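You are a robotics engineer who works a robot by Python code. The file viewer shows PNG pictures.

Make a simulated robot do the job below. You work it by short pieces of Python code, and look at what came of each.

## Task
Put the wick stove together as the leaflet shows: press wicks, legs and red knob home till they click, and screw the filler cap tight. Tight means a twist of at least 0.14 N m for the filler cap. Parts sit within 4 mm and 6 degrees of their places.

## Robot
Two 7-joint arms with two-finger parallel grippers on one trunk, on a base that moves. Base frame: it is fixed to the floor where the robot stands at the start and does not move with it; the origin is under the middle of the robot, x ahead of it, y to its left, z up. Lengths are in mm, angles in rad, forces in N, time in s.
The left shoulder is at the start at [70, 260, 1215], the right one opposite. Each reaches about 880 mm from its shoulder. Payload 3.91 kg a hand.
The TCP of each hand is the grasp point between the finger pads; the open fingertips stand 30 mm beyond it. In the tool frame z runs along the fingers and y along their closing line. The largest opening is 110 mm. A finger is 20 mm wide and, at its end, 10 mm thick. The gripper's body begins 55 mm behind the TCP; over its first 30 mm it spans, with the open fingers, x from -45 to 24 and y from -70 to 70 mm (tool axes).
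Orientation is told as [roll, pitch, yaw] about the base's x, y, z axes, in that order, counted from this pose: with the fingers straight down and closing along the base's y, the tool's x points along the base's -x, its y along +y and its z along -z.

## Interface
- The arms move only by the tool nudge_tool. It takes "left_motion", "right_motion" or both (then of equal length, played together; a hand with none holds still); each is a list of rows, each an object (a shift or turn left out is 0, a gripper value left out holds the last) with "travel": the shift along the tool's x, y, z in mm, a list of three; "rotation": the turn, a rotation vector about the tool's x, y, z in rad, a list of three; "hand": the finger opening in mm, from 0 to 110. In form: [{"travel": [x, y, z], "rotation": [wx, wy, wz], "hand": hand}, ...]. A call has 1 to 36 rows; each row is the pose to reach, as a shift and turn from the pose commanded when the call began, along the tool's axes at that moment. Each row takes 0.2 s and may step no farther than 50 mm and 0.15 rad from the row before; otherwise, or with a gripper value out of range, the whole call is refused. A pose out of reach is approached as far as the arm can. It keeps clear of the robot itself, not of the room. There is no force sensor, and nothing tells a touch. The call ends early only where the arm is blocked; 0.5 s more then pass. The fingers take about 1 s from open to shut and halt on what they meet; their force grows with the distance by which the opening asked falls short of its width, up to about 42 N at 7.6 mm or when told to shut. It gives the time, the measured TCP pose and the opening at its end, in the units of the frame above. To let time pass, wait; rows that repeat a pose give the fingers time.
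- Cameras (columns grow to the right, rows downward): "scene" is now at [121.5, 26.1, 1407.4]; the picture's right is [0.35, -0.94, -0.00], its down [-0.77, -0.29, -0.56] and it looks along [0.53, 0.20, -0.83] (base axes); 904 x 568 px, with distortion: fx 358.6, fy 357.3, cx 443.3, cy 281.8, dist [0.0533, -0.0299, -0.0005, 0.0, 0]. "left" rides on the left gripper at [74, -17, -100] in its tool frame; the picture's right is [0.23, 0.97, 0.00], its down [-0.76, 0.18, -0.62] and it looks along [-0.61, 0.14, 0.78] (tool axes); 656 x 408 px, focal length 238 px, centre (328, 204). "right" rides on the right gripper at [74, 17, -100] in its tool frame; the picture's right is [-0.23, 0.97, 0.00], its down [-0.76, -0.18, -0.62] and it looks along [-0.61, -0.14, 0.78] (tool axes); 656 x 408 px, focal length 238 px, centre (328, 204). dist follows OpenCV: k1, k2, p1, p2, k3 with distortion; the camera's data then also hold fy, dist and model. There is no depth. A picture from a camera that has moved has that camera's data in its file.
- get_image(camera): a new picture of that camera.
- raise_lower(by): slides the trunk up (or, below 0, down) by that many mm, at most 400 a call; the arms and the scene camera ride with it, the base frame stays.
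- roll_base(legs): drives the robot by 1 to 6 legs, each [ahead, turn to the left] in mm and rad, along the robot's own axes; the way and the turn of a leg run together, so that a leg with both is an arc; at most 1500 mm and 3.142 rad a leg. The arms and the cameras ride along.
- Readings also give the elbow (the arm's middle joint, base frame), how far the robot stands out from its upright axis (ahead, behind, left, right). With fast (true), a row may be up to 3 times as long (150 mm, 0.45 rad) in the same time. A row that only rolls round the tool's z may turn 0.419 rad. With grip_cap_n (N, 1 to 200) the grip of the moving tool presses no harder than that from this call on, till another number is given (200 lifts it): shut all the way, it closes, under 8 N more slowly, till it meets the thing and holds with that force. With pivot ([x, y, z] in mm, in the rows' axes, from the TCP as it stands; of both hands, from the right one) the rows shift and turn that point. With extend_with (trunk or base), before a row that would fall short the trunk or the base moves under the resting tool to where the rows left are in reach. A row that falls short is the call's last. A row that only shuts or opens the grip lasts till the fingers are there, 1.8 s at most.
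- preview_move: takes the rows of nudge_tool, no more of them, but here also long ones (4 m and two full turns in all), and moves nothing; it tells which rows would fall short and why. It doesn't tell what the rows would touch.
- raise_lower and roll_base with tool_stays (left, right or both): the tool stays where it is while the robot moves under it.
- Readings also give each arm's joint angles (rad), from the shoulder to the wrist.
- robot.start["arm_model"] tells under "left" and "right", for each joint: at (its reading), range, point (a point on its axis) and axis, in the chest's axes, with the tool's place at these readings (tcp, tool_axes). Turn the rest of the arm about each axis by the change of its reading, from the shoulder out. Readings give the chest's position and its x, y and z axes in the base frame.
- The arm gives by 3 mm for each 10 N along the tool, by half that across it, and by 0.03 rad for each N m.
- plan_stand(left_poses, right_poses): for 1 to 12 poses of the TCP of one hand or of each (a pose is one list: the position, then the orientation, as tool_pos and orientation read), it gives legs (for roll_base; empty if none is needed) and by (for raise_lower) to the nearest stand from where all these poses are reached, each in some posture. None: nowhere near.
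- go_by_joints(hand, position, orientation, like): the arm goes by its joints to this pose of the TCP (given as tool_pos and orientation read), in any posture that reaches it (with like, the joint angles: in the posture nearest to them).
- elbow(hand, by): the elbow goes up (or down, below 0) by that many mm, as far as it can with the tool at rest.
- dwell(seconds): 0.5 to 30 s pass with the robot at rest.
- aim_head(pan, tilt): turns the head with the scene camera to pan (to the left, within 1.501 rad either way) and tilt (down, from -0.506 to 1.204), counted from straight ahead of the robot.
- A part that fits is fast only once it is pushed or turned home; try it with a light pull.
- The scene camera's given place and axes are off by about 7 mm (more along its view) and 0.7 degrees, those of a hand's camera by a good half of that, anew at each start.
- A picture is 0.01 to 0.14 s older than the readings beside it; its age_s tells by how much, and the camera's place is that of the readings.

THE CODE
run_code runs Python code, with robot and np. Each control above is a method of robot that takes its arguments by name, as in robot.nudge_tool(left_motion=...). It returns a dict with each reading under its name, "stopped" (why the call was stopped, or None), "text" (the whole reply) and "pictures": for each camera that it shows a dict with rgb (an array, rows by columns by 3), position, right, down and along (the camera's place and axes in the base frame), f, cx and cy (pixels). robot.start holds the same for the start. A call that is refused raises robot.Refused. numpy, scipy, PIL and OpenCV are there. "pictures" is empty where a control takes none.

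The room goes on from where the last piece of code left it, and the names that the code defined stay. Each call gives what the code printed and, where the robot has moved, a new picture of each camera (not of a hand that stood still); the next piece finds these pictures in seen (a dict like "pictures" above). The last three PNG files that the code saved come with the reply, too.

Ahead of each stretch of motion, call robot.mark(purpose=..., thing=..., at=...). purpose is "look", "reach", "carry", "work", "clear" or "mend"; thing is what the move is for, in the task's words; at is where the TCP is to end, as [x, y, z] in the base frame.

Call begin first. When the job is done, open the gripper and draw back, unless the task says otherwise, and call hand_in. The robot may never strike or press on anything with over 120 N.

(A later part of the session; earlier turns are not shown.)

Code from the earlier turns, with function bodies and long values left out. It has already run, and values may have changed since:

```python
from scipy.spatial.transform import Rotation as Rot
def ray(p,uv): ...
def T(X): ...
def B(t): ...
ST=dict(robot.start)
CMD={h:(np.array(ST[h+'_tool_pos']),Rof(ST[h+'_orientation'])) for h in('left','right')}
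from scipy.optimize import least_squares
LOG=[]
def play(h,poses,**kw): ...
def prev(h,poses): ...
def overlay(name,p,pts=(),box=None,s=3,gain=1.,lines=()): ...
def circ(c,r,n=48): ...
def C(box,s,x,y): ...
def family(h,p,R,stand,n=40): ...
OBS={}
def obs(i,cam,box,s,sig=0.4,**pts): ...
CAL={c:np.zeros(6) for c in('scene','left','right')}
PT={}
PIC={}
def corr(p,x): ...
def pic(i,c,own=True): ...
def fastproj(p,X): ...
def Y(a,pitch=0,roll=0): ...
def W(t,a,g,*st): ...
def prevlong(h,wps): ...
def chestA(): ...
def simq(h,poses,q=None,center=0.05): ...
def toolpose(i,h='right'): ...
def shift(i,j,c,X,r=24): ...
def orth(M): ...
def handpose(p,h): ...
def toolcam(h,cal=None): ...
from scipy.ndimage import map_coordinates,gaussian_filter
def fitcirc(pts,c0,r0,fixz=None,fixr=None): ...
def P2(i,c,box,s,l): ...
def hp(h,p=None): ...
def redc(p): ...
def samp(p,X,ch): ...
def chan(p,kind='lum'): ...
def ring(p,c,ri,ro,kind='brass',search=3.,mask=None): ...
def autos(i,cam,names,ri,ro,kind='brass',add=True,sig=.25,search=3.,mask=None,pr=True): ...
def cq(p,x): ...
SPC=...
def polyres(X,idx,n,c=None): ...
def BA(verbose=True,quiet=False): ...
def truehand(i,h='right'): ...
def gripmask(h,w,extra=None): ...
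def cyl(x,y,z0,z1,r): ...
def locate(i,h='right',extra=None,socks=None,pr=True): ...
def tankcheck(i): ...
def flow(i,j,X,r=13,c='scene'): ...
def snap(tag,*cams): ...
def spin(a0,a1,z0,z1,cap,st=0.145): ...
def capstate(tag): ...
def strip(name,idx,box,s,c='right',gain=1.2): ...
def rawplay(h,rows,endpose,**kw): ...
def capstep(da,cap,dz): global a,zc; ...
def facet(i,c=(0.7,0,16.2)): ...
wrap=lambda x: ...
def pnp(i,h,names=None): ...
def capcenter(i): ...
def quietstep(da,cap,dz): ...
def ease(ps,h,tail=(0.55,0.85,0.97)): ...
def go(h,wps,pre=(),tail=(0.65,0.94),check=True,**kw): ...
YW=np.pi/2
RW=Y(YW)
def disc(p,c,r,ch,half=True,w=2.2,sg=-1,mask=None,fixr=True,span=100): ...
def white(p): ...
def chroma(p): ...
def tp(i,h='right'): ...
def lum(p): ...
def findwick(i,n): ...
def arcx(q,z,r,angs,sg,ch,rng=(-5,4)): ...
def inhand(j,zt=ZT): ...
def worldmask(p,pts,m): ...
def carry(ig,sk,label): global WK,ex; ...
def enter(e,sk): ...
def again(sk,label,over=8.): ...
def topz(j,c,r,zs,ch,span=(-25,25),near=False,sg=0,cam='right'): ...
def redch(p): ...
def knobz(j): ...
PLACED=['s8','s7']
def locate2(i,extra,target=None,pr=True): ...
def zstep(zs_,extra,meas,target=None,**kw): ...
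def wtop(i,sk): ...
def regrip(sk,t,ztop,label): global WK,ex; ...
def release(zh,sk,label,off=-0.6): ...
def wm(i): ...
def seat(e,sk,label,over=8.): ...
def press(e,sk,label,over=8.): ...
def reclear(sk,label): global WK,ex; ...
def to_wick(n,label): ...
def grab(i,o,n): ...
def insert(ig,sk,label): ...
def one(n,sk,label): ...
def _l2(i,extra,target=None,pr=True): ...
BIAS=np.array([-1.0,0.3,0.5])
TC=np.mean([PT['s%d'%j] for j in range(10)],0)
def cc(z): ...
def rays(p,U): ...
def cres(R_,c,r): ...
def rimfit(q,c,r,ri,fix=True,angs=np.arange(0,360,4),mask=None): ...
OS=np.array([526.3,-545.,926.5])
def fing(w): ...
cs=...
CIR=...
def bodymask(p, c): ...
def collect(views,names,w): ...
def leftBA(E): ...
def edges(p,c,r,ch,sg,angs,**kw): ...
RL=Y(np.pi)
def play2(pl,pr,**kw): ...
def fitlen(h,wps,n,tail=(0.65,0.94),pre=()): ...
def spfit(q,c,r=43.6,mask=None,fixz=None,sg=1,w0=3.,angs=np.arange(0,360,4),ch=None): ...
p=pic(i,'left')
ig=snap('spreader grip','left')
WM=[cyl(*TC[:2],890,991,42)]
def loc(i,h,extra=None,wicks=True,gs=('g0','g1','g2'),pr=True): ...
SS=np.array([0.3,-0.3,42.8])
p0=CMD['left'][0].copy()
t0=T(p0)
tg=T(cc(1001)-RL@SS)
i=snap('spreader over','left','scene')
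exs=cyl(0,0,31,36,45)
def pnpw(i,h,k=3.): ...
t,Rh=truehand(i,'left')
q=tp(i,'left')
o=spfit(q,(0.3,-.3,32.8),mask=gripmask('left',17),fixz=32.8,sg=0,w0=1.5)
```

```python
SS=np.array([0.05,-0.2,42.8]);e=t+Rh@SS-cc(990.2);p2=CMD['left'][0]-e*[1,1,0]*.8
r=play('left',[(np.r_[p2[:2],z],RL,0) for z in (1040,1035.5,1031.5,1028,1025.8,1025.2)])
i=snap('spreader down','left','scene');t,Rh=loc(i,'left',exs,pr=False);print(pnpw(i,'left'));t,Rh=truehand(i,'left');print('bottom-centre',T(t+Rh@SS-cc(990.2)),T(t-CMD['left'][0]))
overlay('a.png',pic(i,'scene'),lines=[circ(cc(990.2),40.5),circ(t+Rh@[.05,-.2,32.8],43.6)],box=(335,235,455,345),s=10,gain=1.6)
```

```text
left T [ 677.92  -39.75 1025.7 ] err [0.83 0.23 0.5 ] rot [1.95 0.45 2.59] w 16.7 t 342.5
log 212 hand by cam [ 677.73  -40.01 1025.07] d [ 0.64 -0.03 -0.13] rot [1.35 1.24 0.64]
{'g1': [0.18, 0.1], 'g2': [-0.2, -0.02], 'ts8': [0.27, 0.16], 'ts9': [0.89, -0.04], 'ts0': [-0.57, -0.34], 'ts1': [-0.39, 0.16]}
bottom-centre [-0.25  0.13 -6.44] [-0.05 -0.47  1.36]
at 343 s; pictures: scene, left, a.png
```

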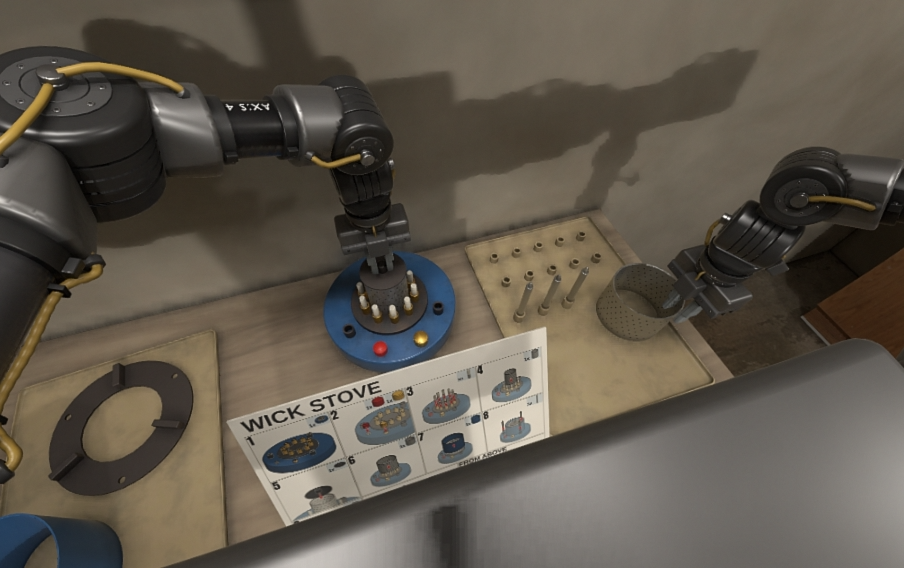

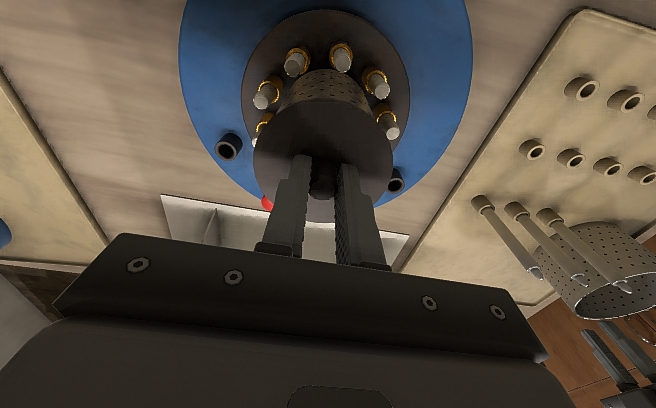

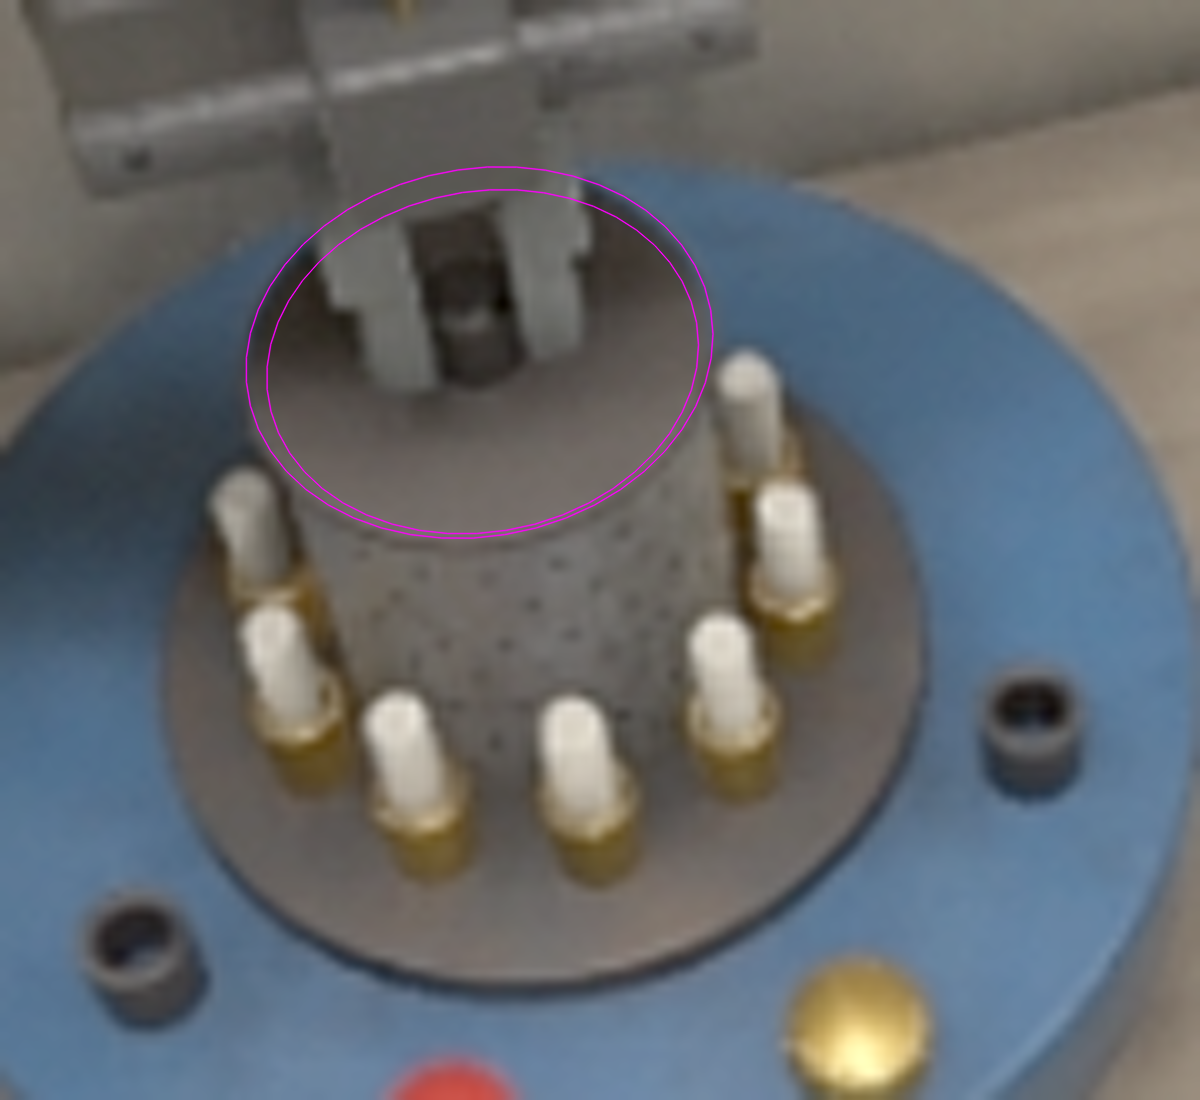

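```python
p2=CMD['left'][0].copy();t0=T(p2)
robot.mark(purpose='clear',thing='flame spreader',at=[float(x) for x in B((t0[0],t0[1],1060))])
r=play('left',[(p2,RL,29)])
r=play('left',[(p2+[0,0,z],RL,29) for z in (12,27,34,35)])
WM=[cyl(*TC[:2],890,991,42),cyl(*TC[:2],990,994,45)]
i=snap('spreader placed','left','scene');t,Rh=loc(i,'left',None,pr=False);print(pnpw(i,'left'));t,Rh=truehand(i,'left');print(T(t-CMD['left'][0]))
p=pic(i,'left');o=spfit(p,cc(993.5),mask=gripmask('left',29),sg=0,w0=1.5,fixz=993.5);print('spreader',T(o[0]-cc(990.2)),o[1:])
for j,h in((190,'right'),(196,'right'),(199,'right'),(202,'right'),(205,'right'),(206,'right'),(208,'right'),(211,'left'),(212,'left'),(i,'left')):
    p_=pic(j,h);out={}
    for k in OBS:
        if k[:2]==(j,h) and k[2][:2]=='ts':
            o_,d_=ray(p_,OBS[k][0]);X=PT[k[2][1:]];lam=((X-o_)[:2]@d_[:2])/(d_[:2]@d_[:2]);out[k[2]]=(round(float(o_[2]+lam*d_[2]),1),round(float(np.linalg.norm(d_[:2])/-d_[2]),2))
    print(j,out)
overlay('a.png',p,lines=[circ(o[0],43.6)],box=(170,0,490,290),s=4,gain=1.5)
```

```text
left T [ 679.7   -40.47 1023.4 ] err [ 2.62 -0.48 -1.8 ] rot [1.95 0.45 1.59] w 29.1 t 343.3
left T [ 679.19  -40.45 1059.3 ] err [ 2.11 -0.47 -0.9 ] rot [1.95 0.45 2.59] w 29.1 t 344.5
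log 213 hand by cam [ 679.29  -39.42 1059.  ] d [ 2.2   0.56 -1.2 ] rot [1.85 1.82 2.33]
{'g1': [0.05, 0.01], 'g2': [-0.06, -0.07], 'ts9': [0.62, 0.41], 'ts0': [-0.55, -0.19]}
[ 0.49 -0.15 -1.9 ]
spreader [-0.02  0.23  4.04] (59, np.float64(0.19890624019925696))
190 {'ts1': (942.6, 1.19)}
196 {'ts4': (942.5, 0.95)}
199 {'ts1': (942.5, 0.88)}
202 {}
205 {'ts5': (942.6, 0.41), 'ts1': (943.0, 0.38), 'ts4': (943.2, 0.25), 'ts3': (943.5, 0.12)}
206 {'ts1': (942.4, 0.54), 'ts4': (942.5, 0.35), 'ts2': (943.1, 0.3)}
208 {'ts0': (942.8, 0.54), 'ts5': (942.8, 0.42), 'ts4': (943.8, 0.25), 'ts2': (943.8, 0.22), 'ts3': (942.8, 0.12)}
211 {'ts8': (942.4, 0.36), 'ts9': (942.8, 0.19), 'ts0': (943.1, 0.13), 'ts1': (942.8, 0.28)}
212 {'ts8': (942.5, 0.38), 'ts9': (944.5, 0.2), 'ts0': (944.6, 0.15), 'ts1': (942.7, 0.31)}
213 {'ts9': (943.0, 0.17), 'ts0': (944.5, 0.13)}
at 344 s; pictures: scene, left, a.png
```

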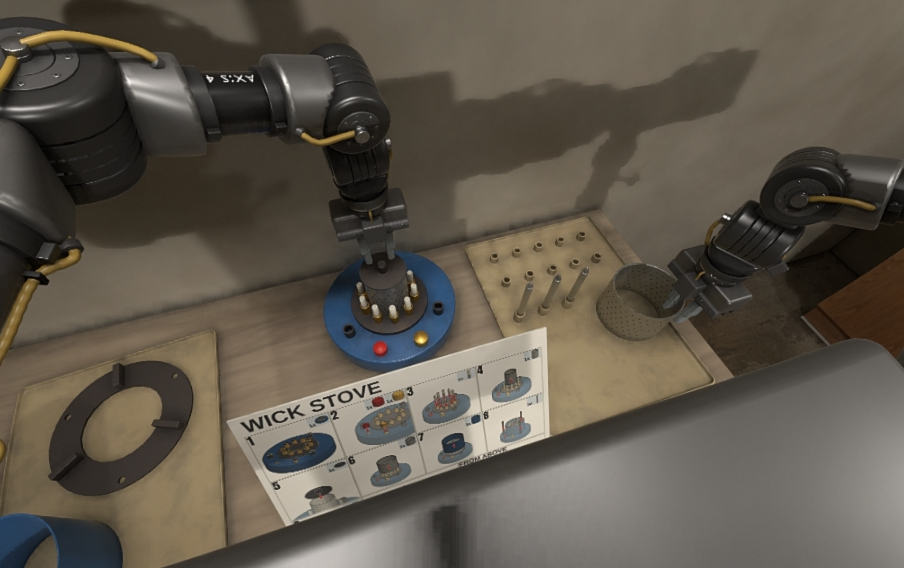

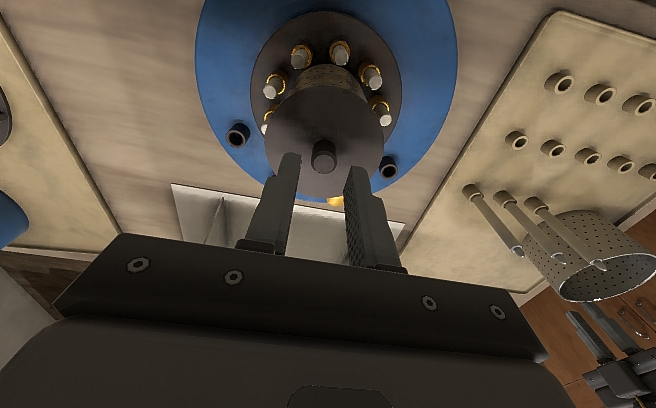

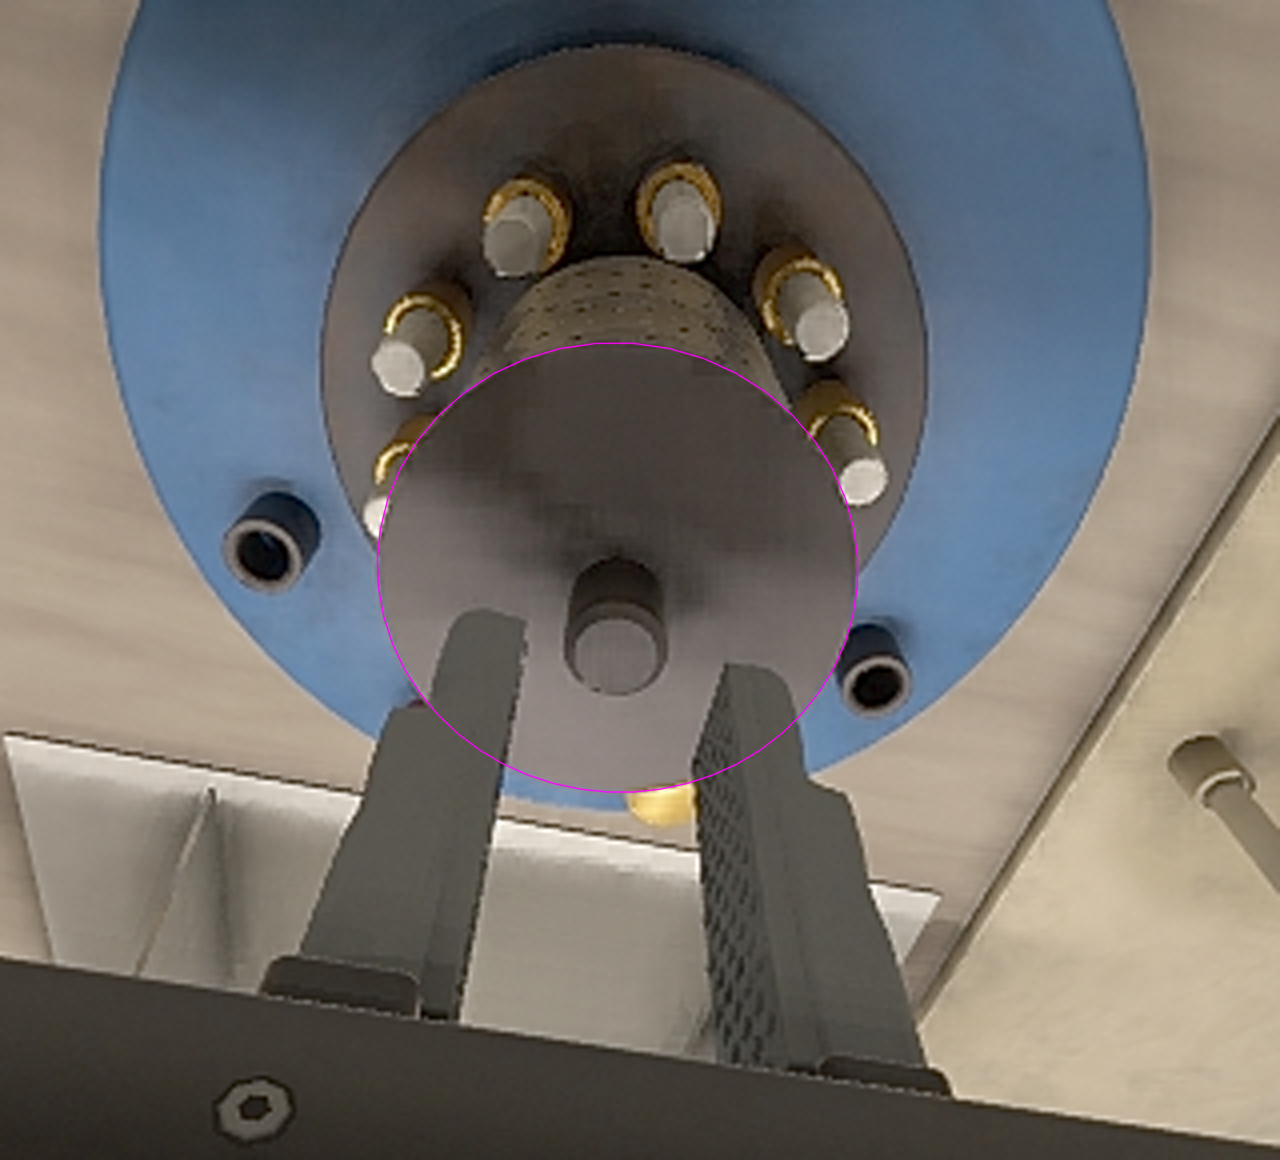

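```python
i=snap('outer hover','right','scene');iO=i
p=pic(i,'right');L_=lum(p);m=gripmask('right',ST['right_grip_width']);c=B(OS);r_=65.8;ri=63.7
for it in range(3):
    w=3 if it==0 else 1.2
    Eo=edges(p,c,r_,L_,-1,np.arange(0,360,3),w=w,mask=m);Ei=edges(p,c,ri,L_,1,np.arange(0,360,3),w=w,mask=m);Ro,Ri=rays(p,Eo),rays(p,Ei)
    s=least_squares(lambda x:np.r_[cres(Ro,x[:3],x[3])*.5,cres(Ri,x[:3],x[4]),(x[2]-926.5)*20,(x[3]-x[4]-2.1)*3],np.r_[c,r_,ri],loss='soft_l1',f_scale=.2);c,r_,ri=s.x[:3],s.x[3],s.x[4]
    print(T(c),r_,ri,len(Eo),len(Ei),np.median(np.abs(s.fun)))
t,Rh=truehand(i);print('in tool',Rh.T@(c-t));OSc=c.copy()
overlay('a.png',p,lines=[circ(c,r_,96),circ(c,ri,96),circ(np.r_[c[:2],826],r_,96),circ(np.r_[c[:2],826],ri,96)],box=(115,35,375,255),s=5,gain=1.5)
c0=cs[0]
for nm,j,bb,s_ in(('b.png',2,(105,65,285,225),7),('c.png',207,(150,80,310,235),7)):
    overlay(nm,pic(j,'left'),lines=[circ(c0,86,96),circ(c0,84,96),circ(np.r_[c0[:2],826],86,96),circ(np.r_[c0[:2],826],84,96)],box=bb,s=s_,gain=1.3)
```

```text
log 214 hand by cam [ 462.7  -544.96  969.2 ] d [0.4  0.04 1.2 ] rot [-2.02  3.12  2.65]
[ 525.88 -546.5   926.5 ] 66.20276814542703 64.06337618205325 73 98 0.1649928651055319
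[ 525.9  -546.59  926.5 ] 66.29654545143764 64.09708808765834 60 98 0.14173191297624044
[ 525.91 -546.62  926.5 ] 66.32663650670673 64.10022880763675 63 96 0.1483495197472422
in tool [  1.74 -63.35  42.5 ]
at 344 s; pictures: a.png, b.png, c.png
```

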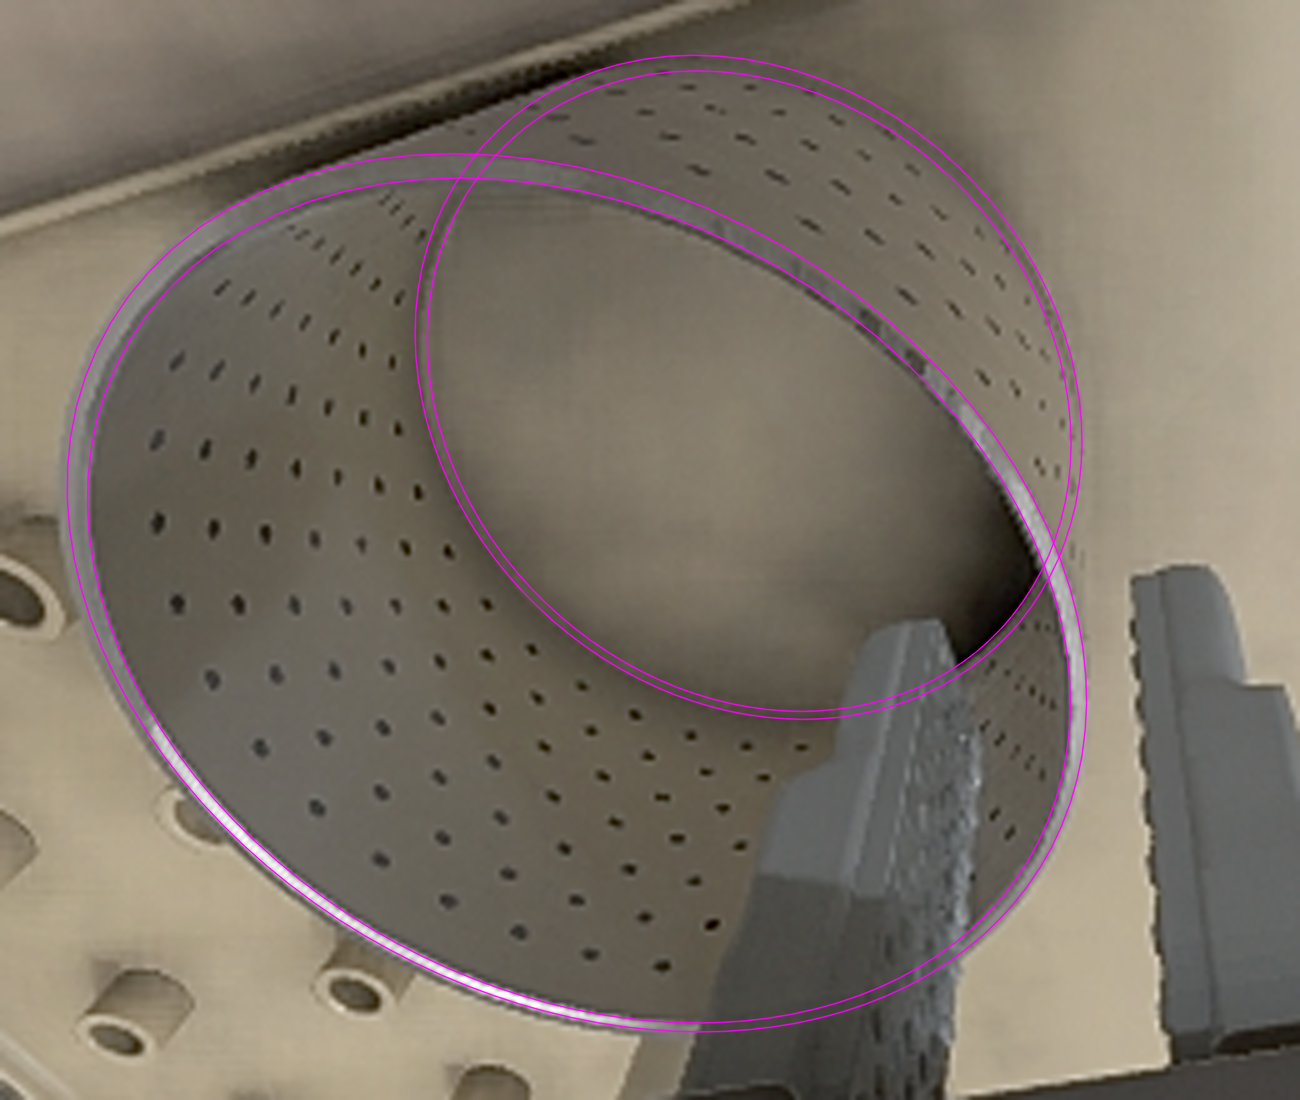

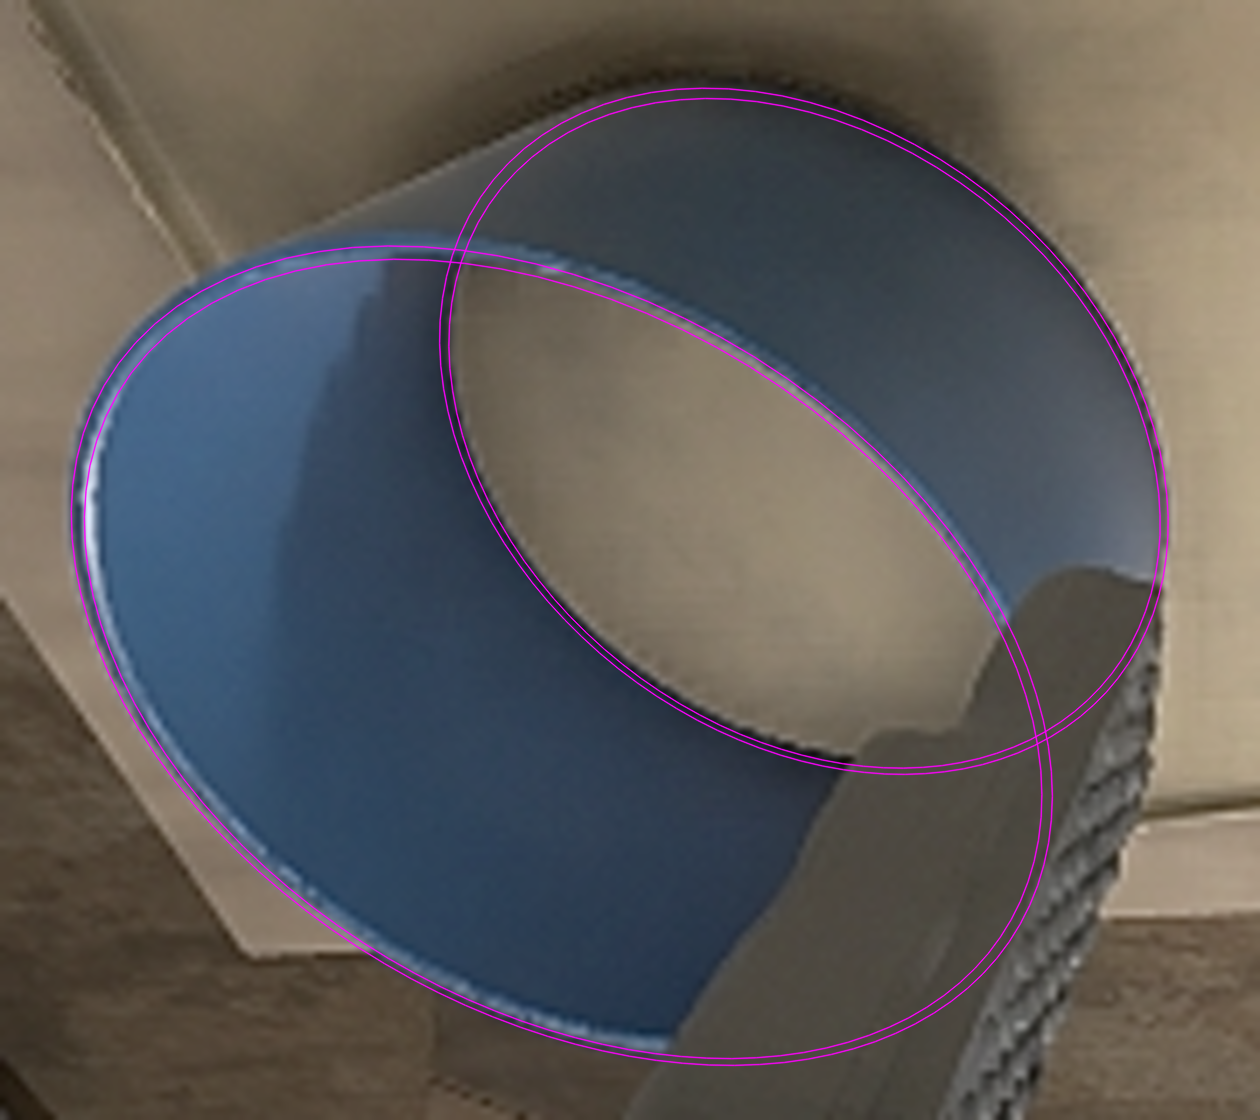

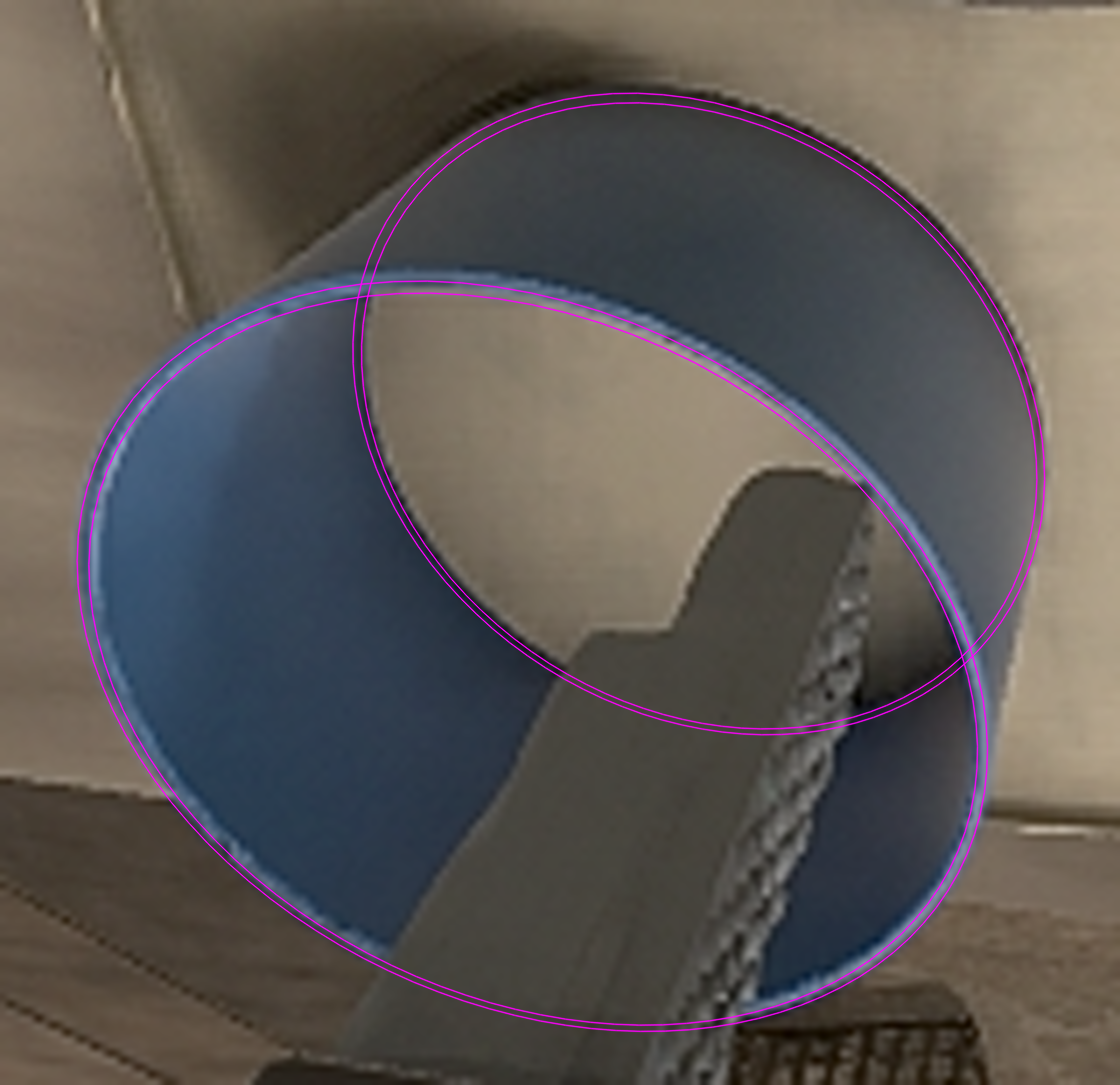

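```python
CSc=np.array([357.5,537.5,948.5])
robot.mark(purpose='reach',thing='blue casing (left hand waits over its rim)',at=[float(x) for x in B((CSc[0],CSc[1]+85,990))])
r=go('left',[W((670,30,1066),np.pi,28),W((625,200,1064),np.pi,26),W((520,430,1040),np.pi,24),W((390,605,1003),np.pi,22),W((CSc[0],CSc[1]+85,991),np.pi,22)],step=47)
iC=snap('casing hover','left')
i=snap('outer hover','right');t,Rh=truehand(i);o=rimfit(pic(i,'right'),OSc,66.3,64.1,mask=gripmask('right',ST['right_grip_width']));print('outer',T(o[0]),o[1:])
ct_=np.r_[(o[0][:2]+OSc[:2])/2,926.5];gp=ct_+RW@[0,64.9,0];p0=CMD['right'][0]+(gp-t)*[1,1,0]*.85;print(T(p0))
robot.mark(purpose='reach',thing='outer sleeve',at=[float(p0[0]),float(p0[1]),937.])
r=play('right',[(np.r_[p0[:2],z],RW,g) for z,g in ((957,20),(944,16),(938,13),(937,12),(937,0))],grip_cap_n=200)
ig=snap('outer grip','right');q=tp(ig);o=rimfit(q,(0,-65,11),66.3,64.1,mask=gripmask('right',3));print(o);ct=o[0]
overlay('a.png',q,lines=[circ(ct,66.3,96),circ(ct,64.1,96),circ(ct+[0,0,100.5],66,96),circ(ct+[0,0,100.5],64,96)],box=(60,30,380,300),s=4,gain=1.5)
```

```text
left T [356.74 622.81 991.4 ] err [-0.76  0.31  0.4 ] rot [-4.12  0.09 -2.41] w 22.1 t 348.6
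log 215 hand by cam [355.98 622.13 991.12] d [-1.52 -0.37  0.12] rot [-3.98  2.08 -2.34]
log 216 hand by cam [ 462.68 -544.77  969.39] d [0.38 0.23 1.39] rot [-2.24  2.82  2.51]
outer [ 526.01 -546.54  926.36] (48, 75, np.float64(0.15986767319353135))
[ 460.92 -546.54  968.  ]
right T [ 460.05 -547.03  937.4 ] err [-0.87 -0.49  0.4 ] rot [3.67 1.88 5.21] w 3.0 t 350.4
log 217 hand by cam [ 459.12 -546.7   937.13] d [-1.81 -0.16  0.13] rot [4.74 1.36 1.62]
(array([  1.38, -64.69,  11.57]), 30, 55, np.float64(0.14410043437077036))
at 350 s; pictures: scene, right, left, a.png
```

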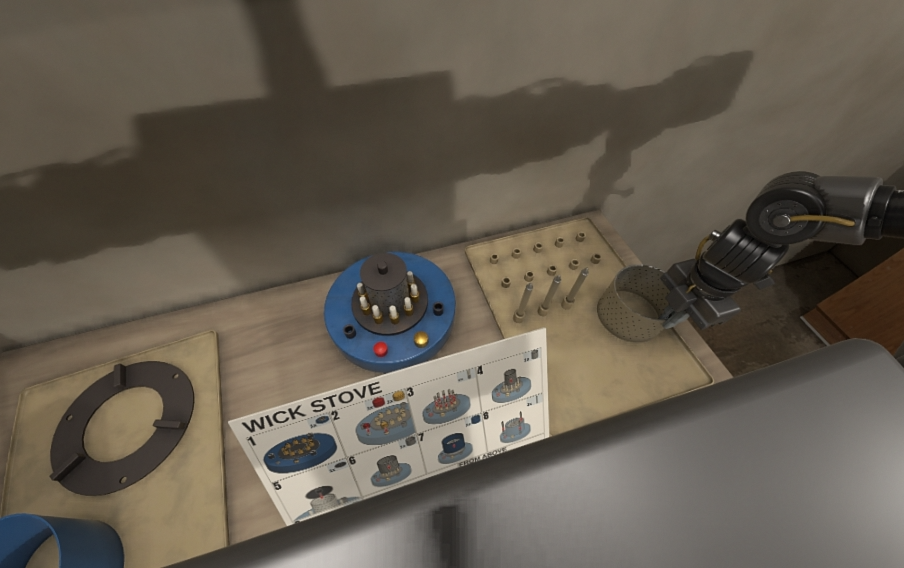

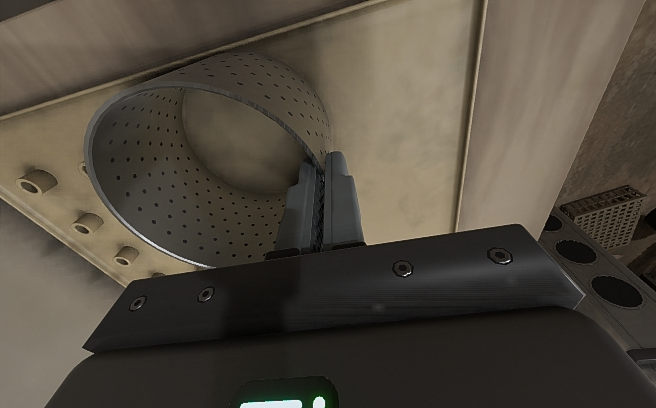

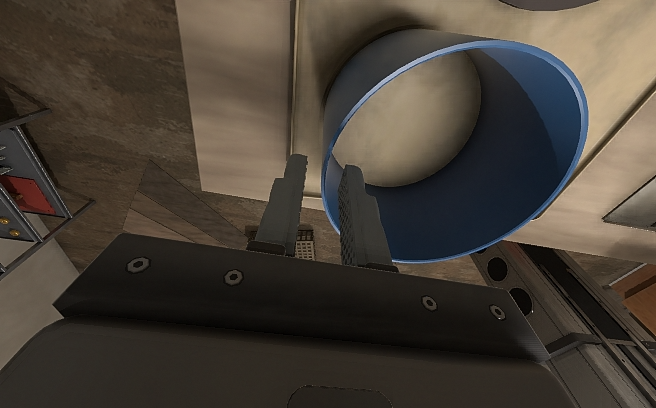

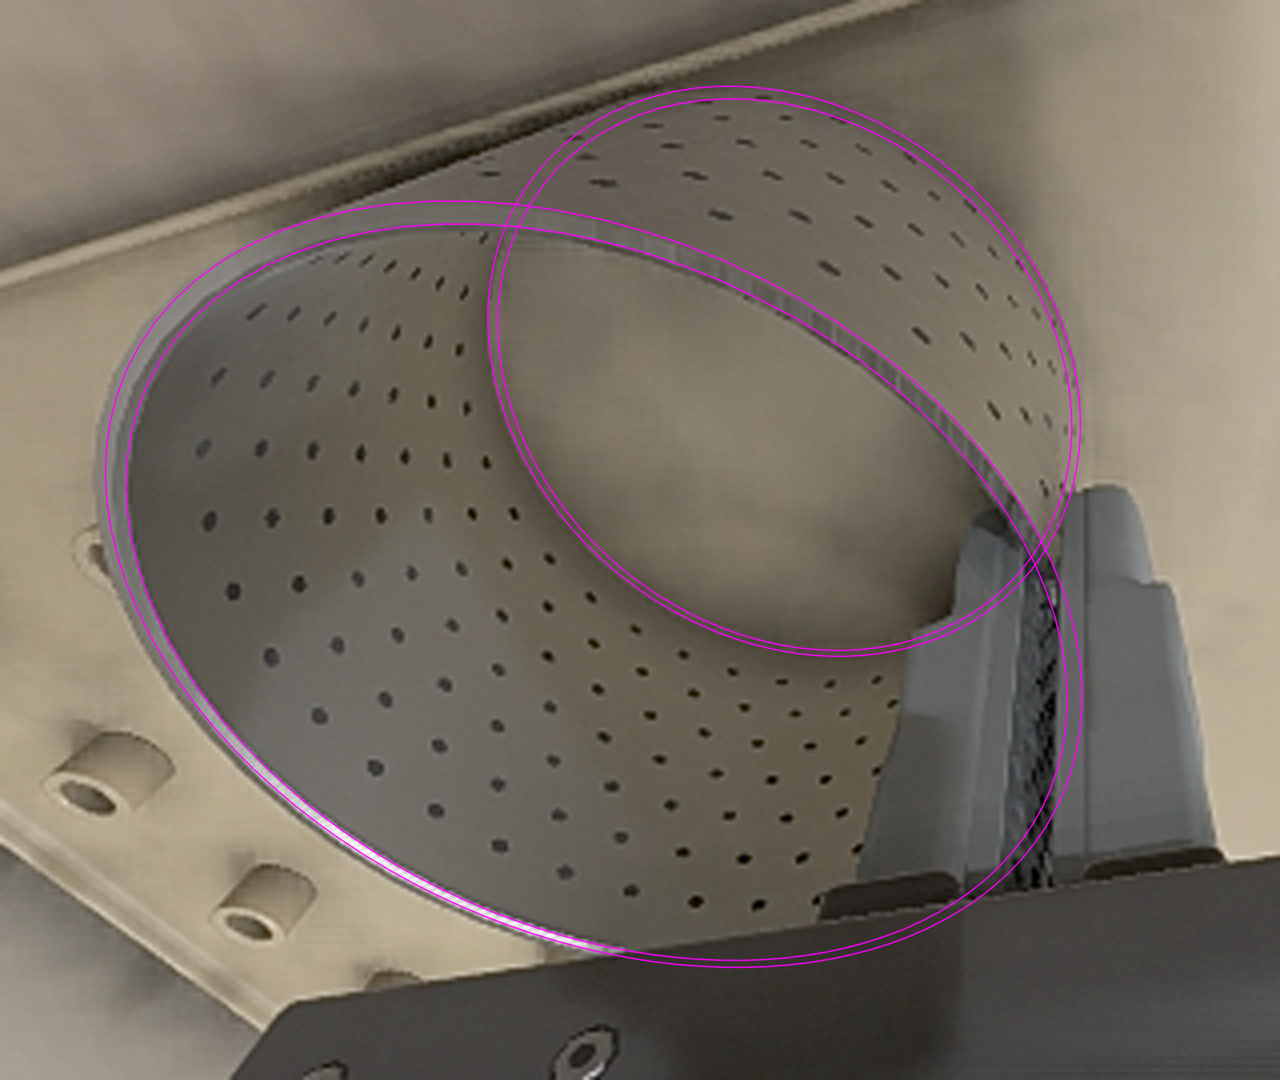

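```python
OB=np.array([1.4,-64.8,111.4]);igO=ig;ctO=ct.copy();p0=CMD['right'][0].copy();t0=T(p0);tg=T(cc(1020)-RW@OB)-BIAS
robot.mark(purpose='carry',thing='outer sleeve',at=[float(x) for x in B((tg[0],tg[1],1001.7))])
r=go('right',[W((t0[0]+2,t0[1]+3,1030),YW,0),W((t0[0]+22,t0[1]+45,1098),YW,0),W((555,-360,1128),YW,0),W((602,-170,1144),YW,0),W((tg[0],tg[1]-12,1142),YW,0),W(tg,YW,0)],pre=[(p0+[0,0,z],RW,0) for z in (7,26)],step=42,tail=(0.6,0.88,0.98))
i=snap('outer over','right','scene');q=tp(i)
overlay('a.png',q,lines=[circ(ct,66.3,96),circ(ct,64.1,96),circ(ct+[0,0,100.5],66,96),circ(ct+[0,0,100.5],64,96)],box=(60,30,380,300),s=4,gain=1.5)
```

```text
right T [ 612.77  -38.89 1130.5 ] err [-0.68  0.34 -0.4 ] rot [-1.87  3.68  0.2 ] w 3.0 t 355.1
log 218 hand by cam [ 612.41  -39.61 1130.34] d [-1.04 -0.37 -0.56] rot [-2.71  3.74  0.79]
at 355 s; pictures: scene, right, a.png
```

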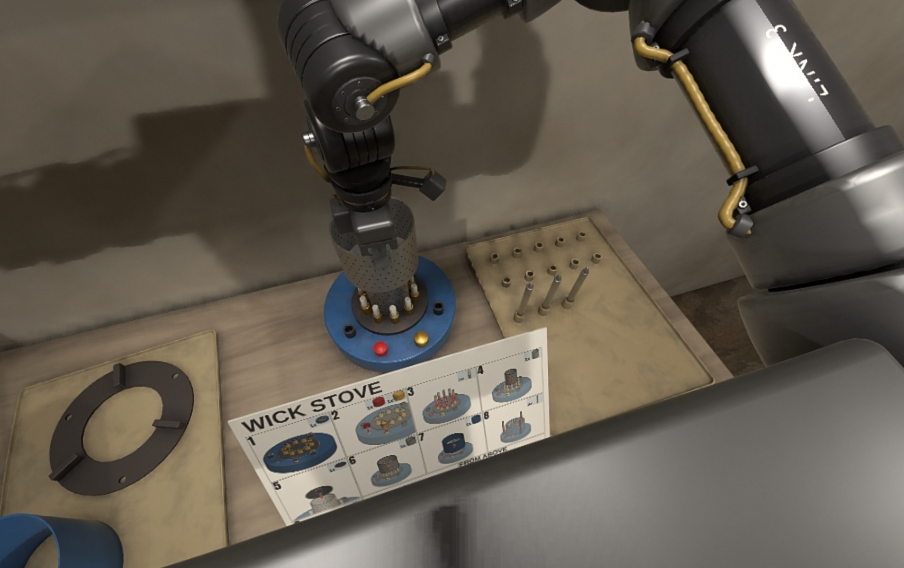

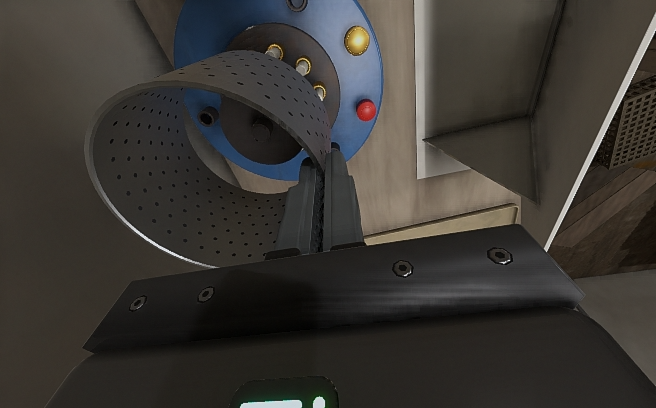

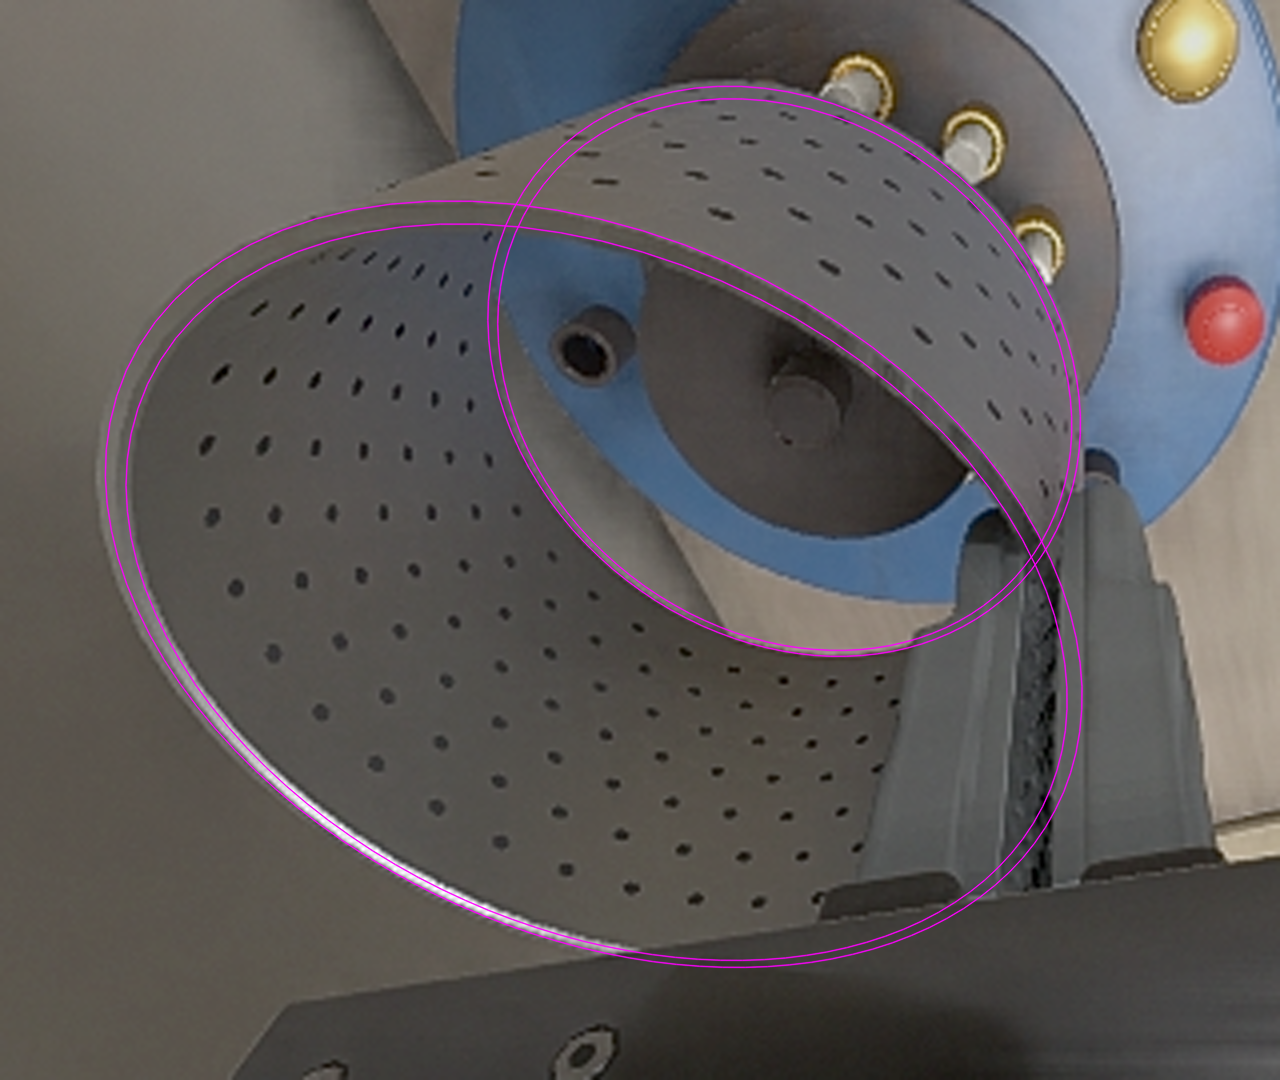

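```python
from scipy.ndimage import label as ndlabel, center_of_mass, minimum_filter, median_filter
def dots(q):
    a=q['rgb'].mean(2);d=np.log(median_filter(a,7)+3)-np.log(gaussian_filter(a,.6)+3);return d
def cylhit(q,U,c,r,far):
    o,d=rays(q,U);oo=o[:2]-c[:2];a=(d[:,:2]**2).sum(1);b=2*d[:,:2]@oo;k=oo@oo-r*r;D=b*b-4*a*k
    lam=(-b+(1 if far else -1)*np.sqrt(np.clip(D,0,None)))/2/a;X=o+d*lam[:,None];return X,D>0
def cen(d,u):
    x,y=u
    for it in range(3):
        xi,yi=int(round(x)),int(round(y));w=np.clip(d[yi-3:yi+4,xi-3:xi+4],0,None);gy,gx=np.mgrid[yi-3:yi+4,xi-3:xi+4];w=np.clip(w-.3*w[2:5,2:5].max(),0,None)*(((gx-x)**2+(gy-y)**2)<3.2**2)
        if w.sum()<1e-6: return None
        x,y=(w*gx).sum()/w.sum(),(w*gy).sum()/w.sum()
    return np.array([x,y])
def dotmodel(q,c,ri,ro,H,mask):
    d=dots(q);pk=(d==-minimum_filter(-d,5))&(d>.18)&(mask==0);U=np.array([cen(d,u) for u in np.argwhere(pk)[:,::-1] if 5<u[0]<650 and 5<u[1]<400])
    Xi,ok=cylhit(q,U,c,ri,True);Xo,ok2=cylhit(q,U,c,ro,False)
    outer=ok2&(Xo[:,2]>c[2]+6)&(Xo[:,2]<c[2]+H-8);inner=ok&(Xo[:,2]<c[2]-4)&(Xi[:,2]>c[2]+5)&(Xi[:,2]<c[2]+H-8)
    return np.vstack([Xi[inner],Xo[outer]]),np.vstack([U[inner],U[outer]])
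def dotpose(q,X,U):
    d=dots(q);x=np.zeros(6)
    for it in range(2):
        U1=fastproj(q,Rot.from_rotvec(x[3:]).apply(X)+x[:3]);V=[cen(d,u) for u in U1];ok=np.array([v is not None for v in V]);V=np.array([v for v in V if v is not None])
        s=least_squares(lambda x:np.r_[((fastproj(q,Rot.from_rotvec(x[3:]).apply(X[ok])+x[:3])-V)/.15).ravel(),x[:3]/1.],x,loss='cauchy',x_scale=[1,1,1,.01,.01,.01]);x=s.x
    return x,ok.sum(),np.median(np.abs(s.fun))*.15
DX,DU=dotmodel(tp(igO),ctO,63.9,66.,100.5,gripmask('right',3));x,n_,md=dotpose(q,DX,DU);print(len(DX),x*[1,1,1,1e3,1e3,1e3],n_,md)
Rd=Rot.from_rotvec(x[3:]).as_matrix();OBn=Rd@OB+x[:3];OTn=Rd@ctO+x[:3];print('bottom',OBn,'top',OTn)
# bottom edges directly
m=gripmask('right',3);L_=lum(q);chm=chroma(q)
Eo=edges(q,OBn,66,L_,0,np.arange(-30,75,3),w=2.,mask=m);Ei=edges(q,OBn,63.9,L_,0,np.arange(140,300,3),w=2.,mask=m)
s=least_squares(lambda x:np.r_[cres(rays(q,Eo),np.r_[x[:2],OBn[2]],x[2]+2.1),cres(rays(q,Ei),np.r_[x[:2],OBn[2]],x[2])],np.r_[OBn[:2],63.9],loss='cauchy',f_scale=.2);print(s.x,len(Eo),len(Ei),np.median(np.abs(s.fun)))
overlay('a.png',q,pts=list(Rd@DX.T.T[k]+x[:3] for k in range(len(DX))),lines=[circ(np.r_[s.x[:2],OBn[2]],s.x[2],96),circ(np.r_[s.x[:2],OBn[2]],s.x[2]+2.1,96)],box=(100,35,350,275),s=5,gain=1.5)
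```

```text
144 [ 0.01 -0.15  0.03 -5.9  -0.53  1.6 ] 144 0.08123463163786938
bottom [  1.45 -64.29 111.82] top [  1.49 -64.77  11.99]
[  1.34 -64.9   64.87] 32 36 0.0936061142569713
at 355 s; pictures: a.png
```

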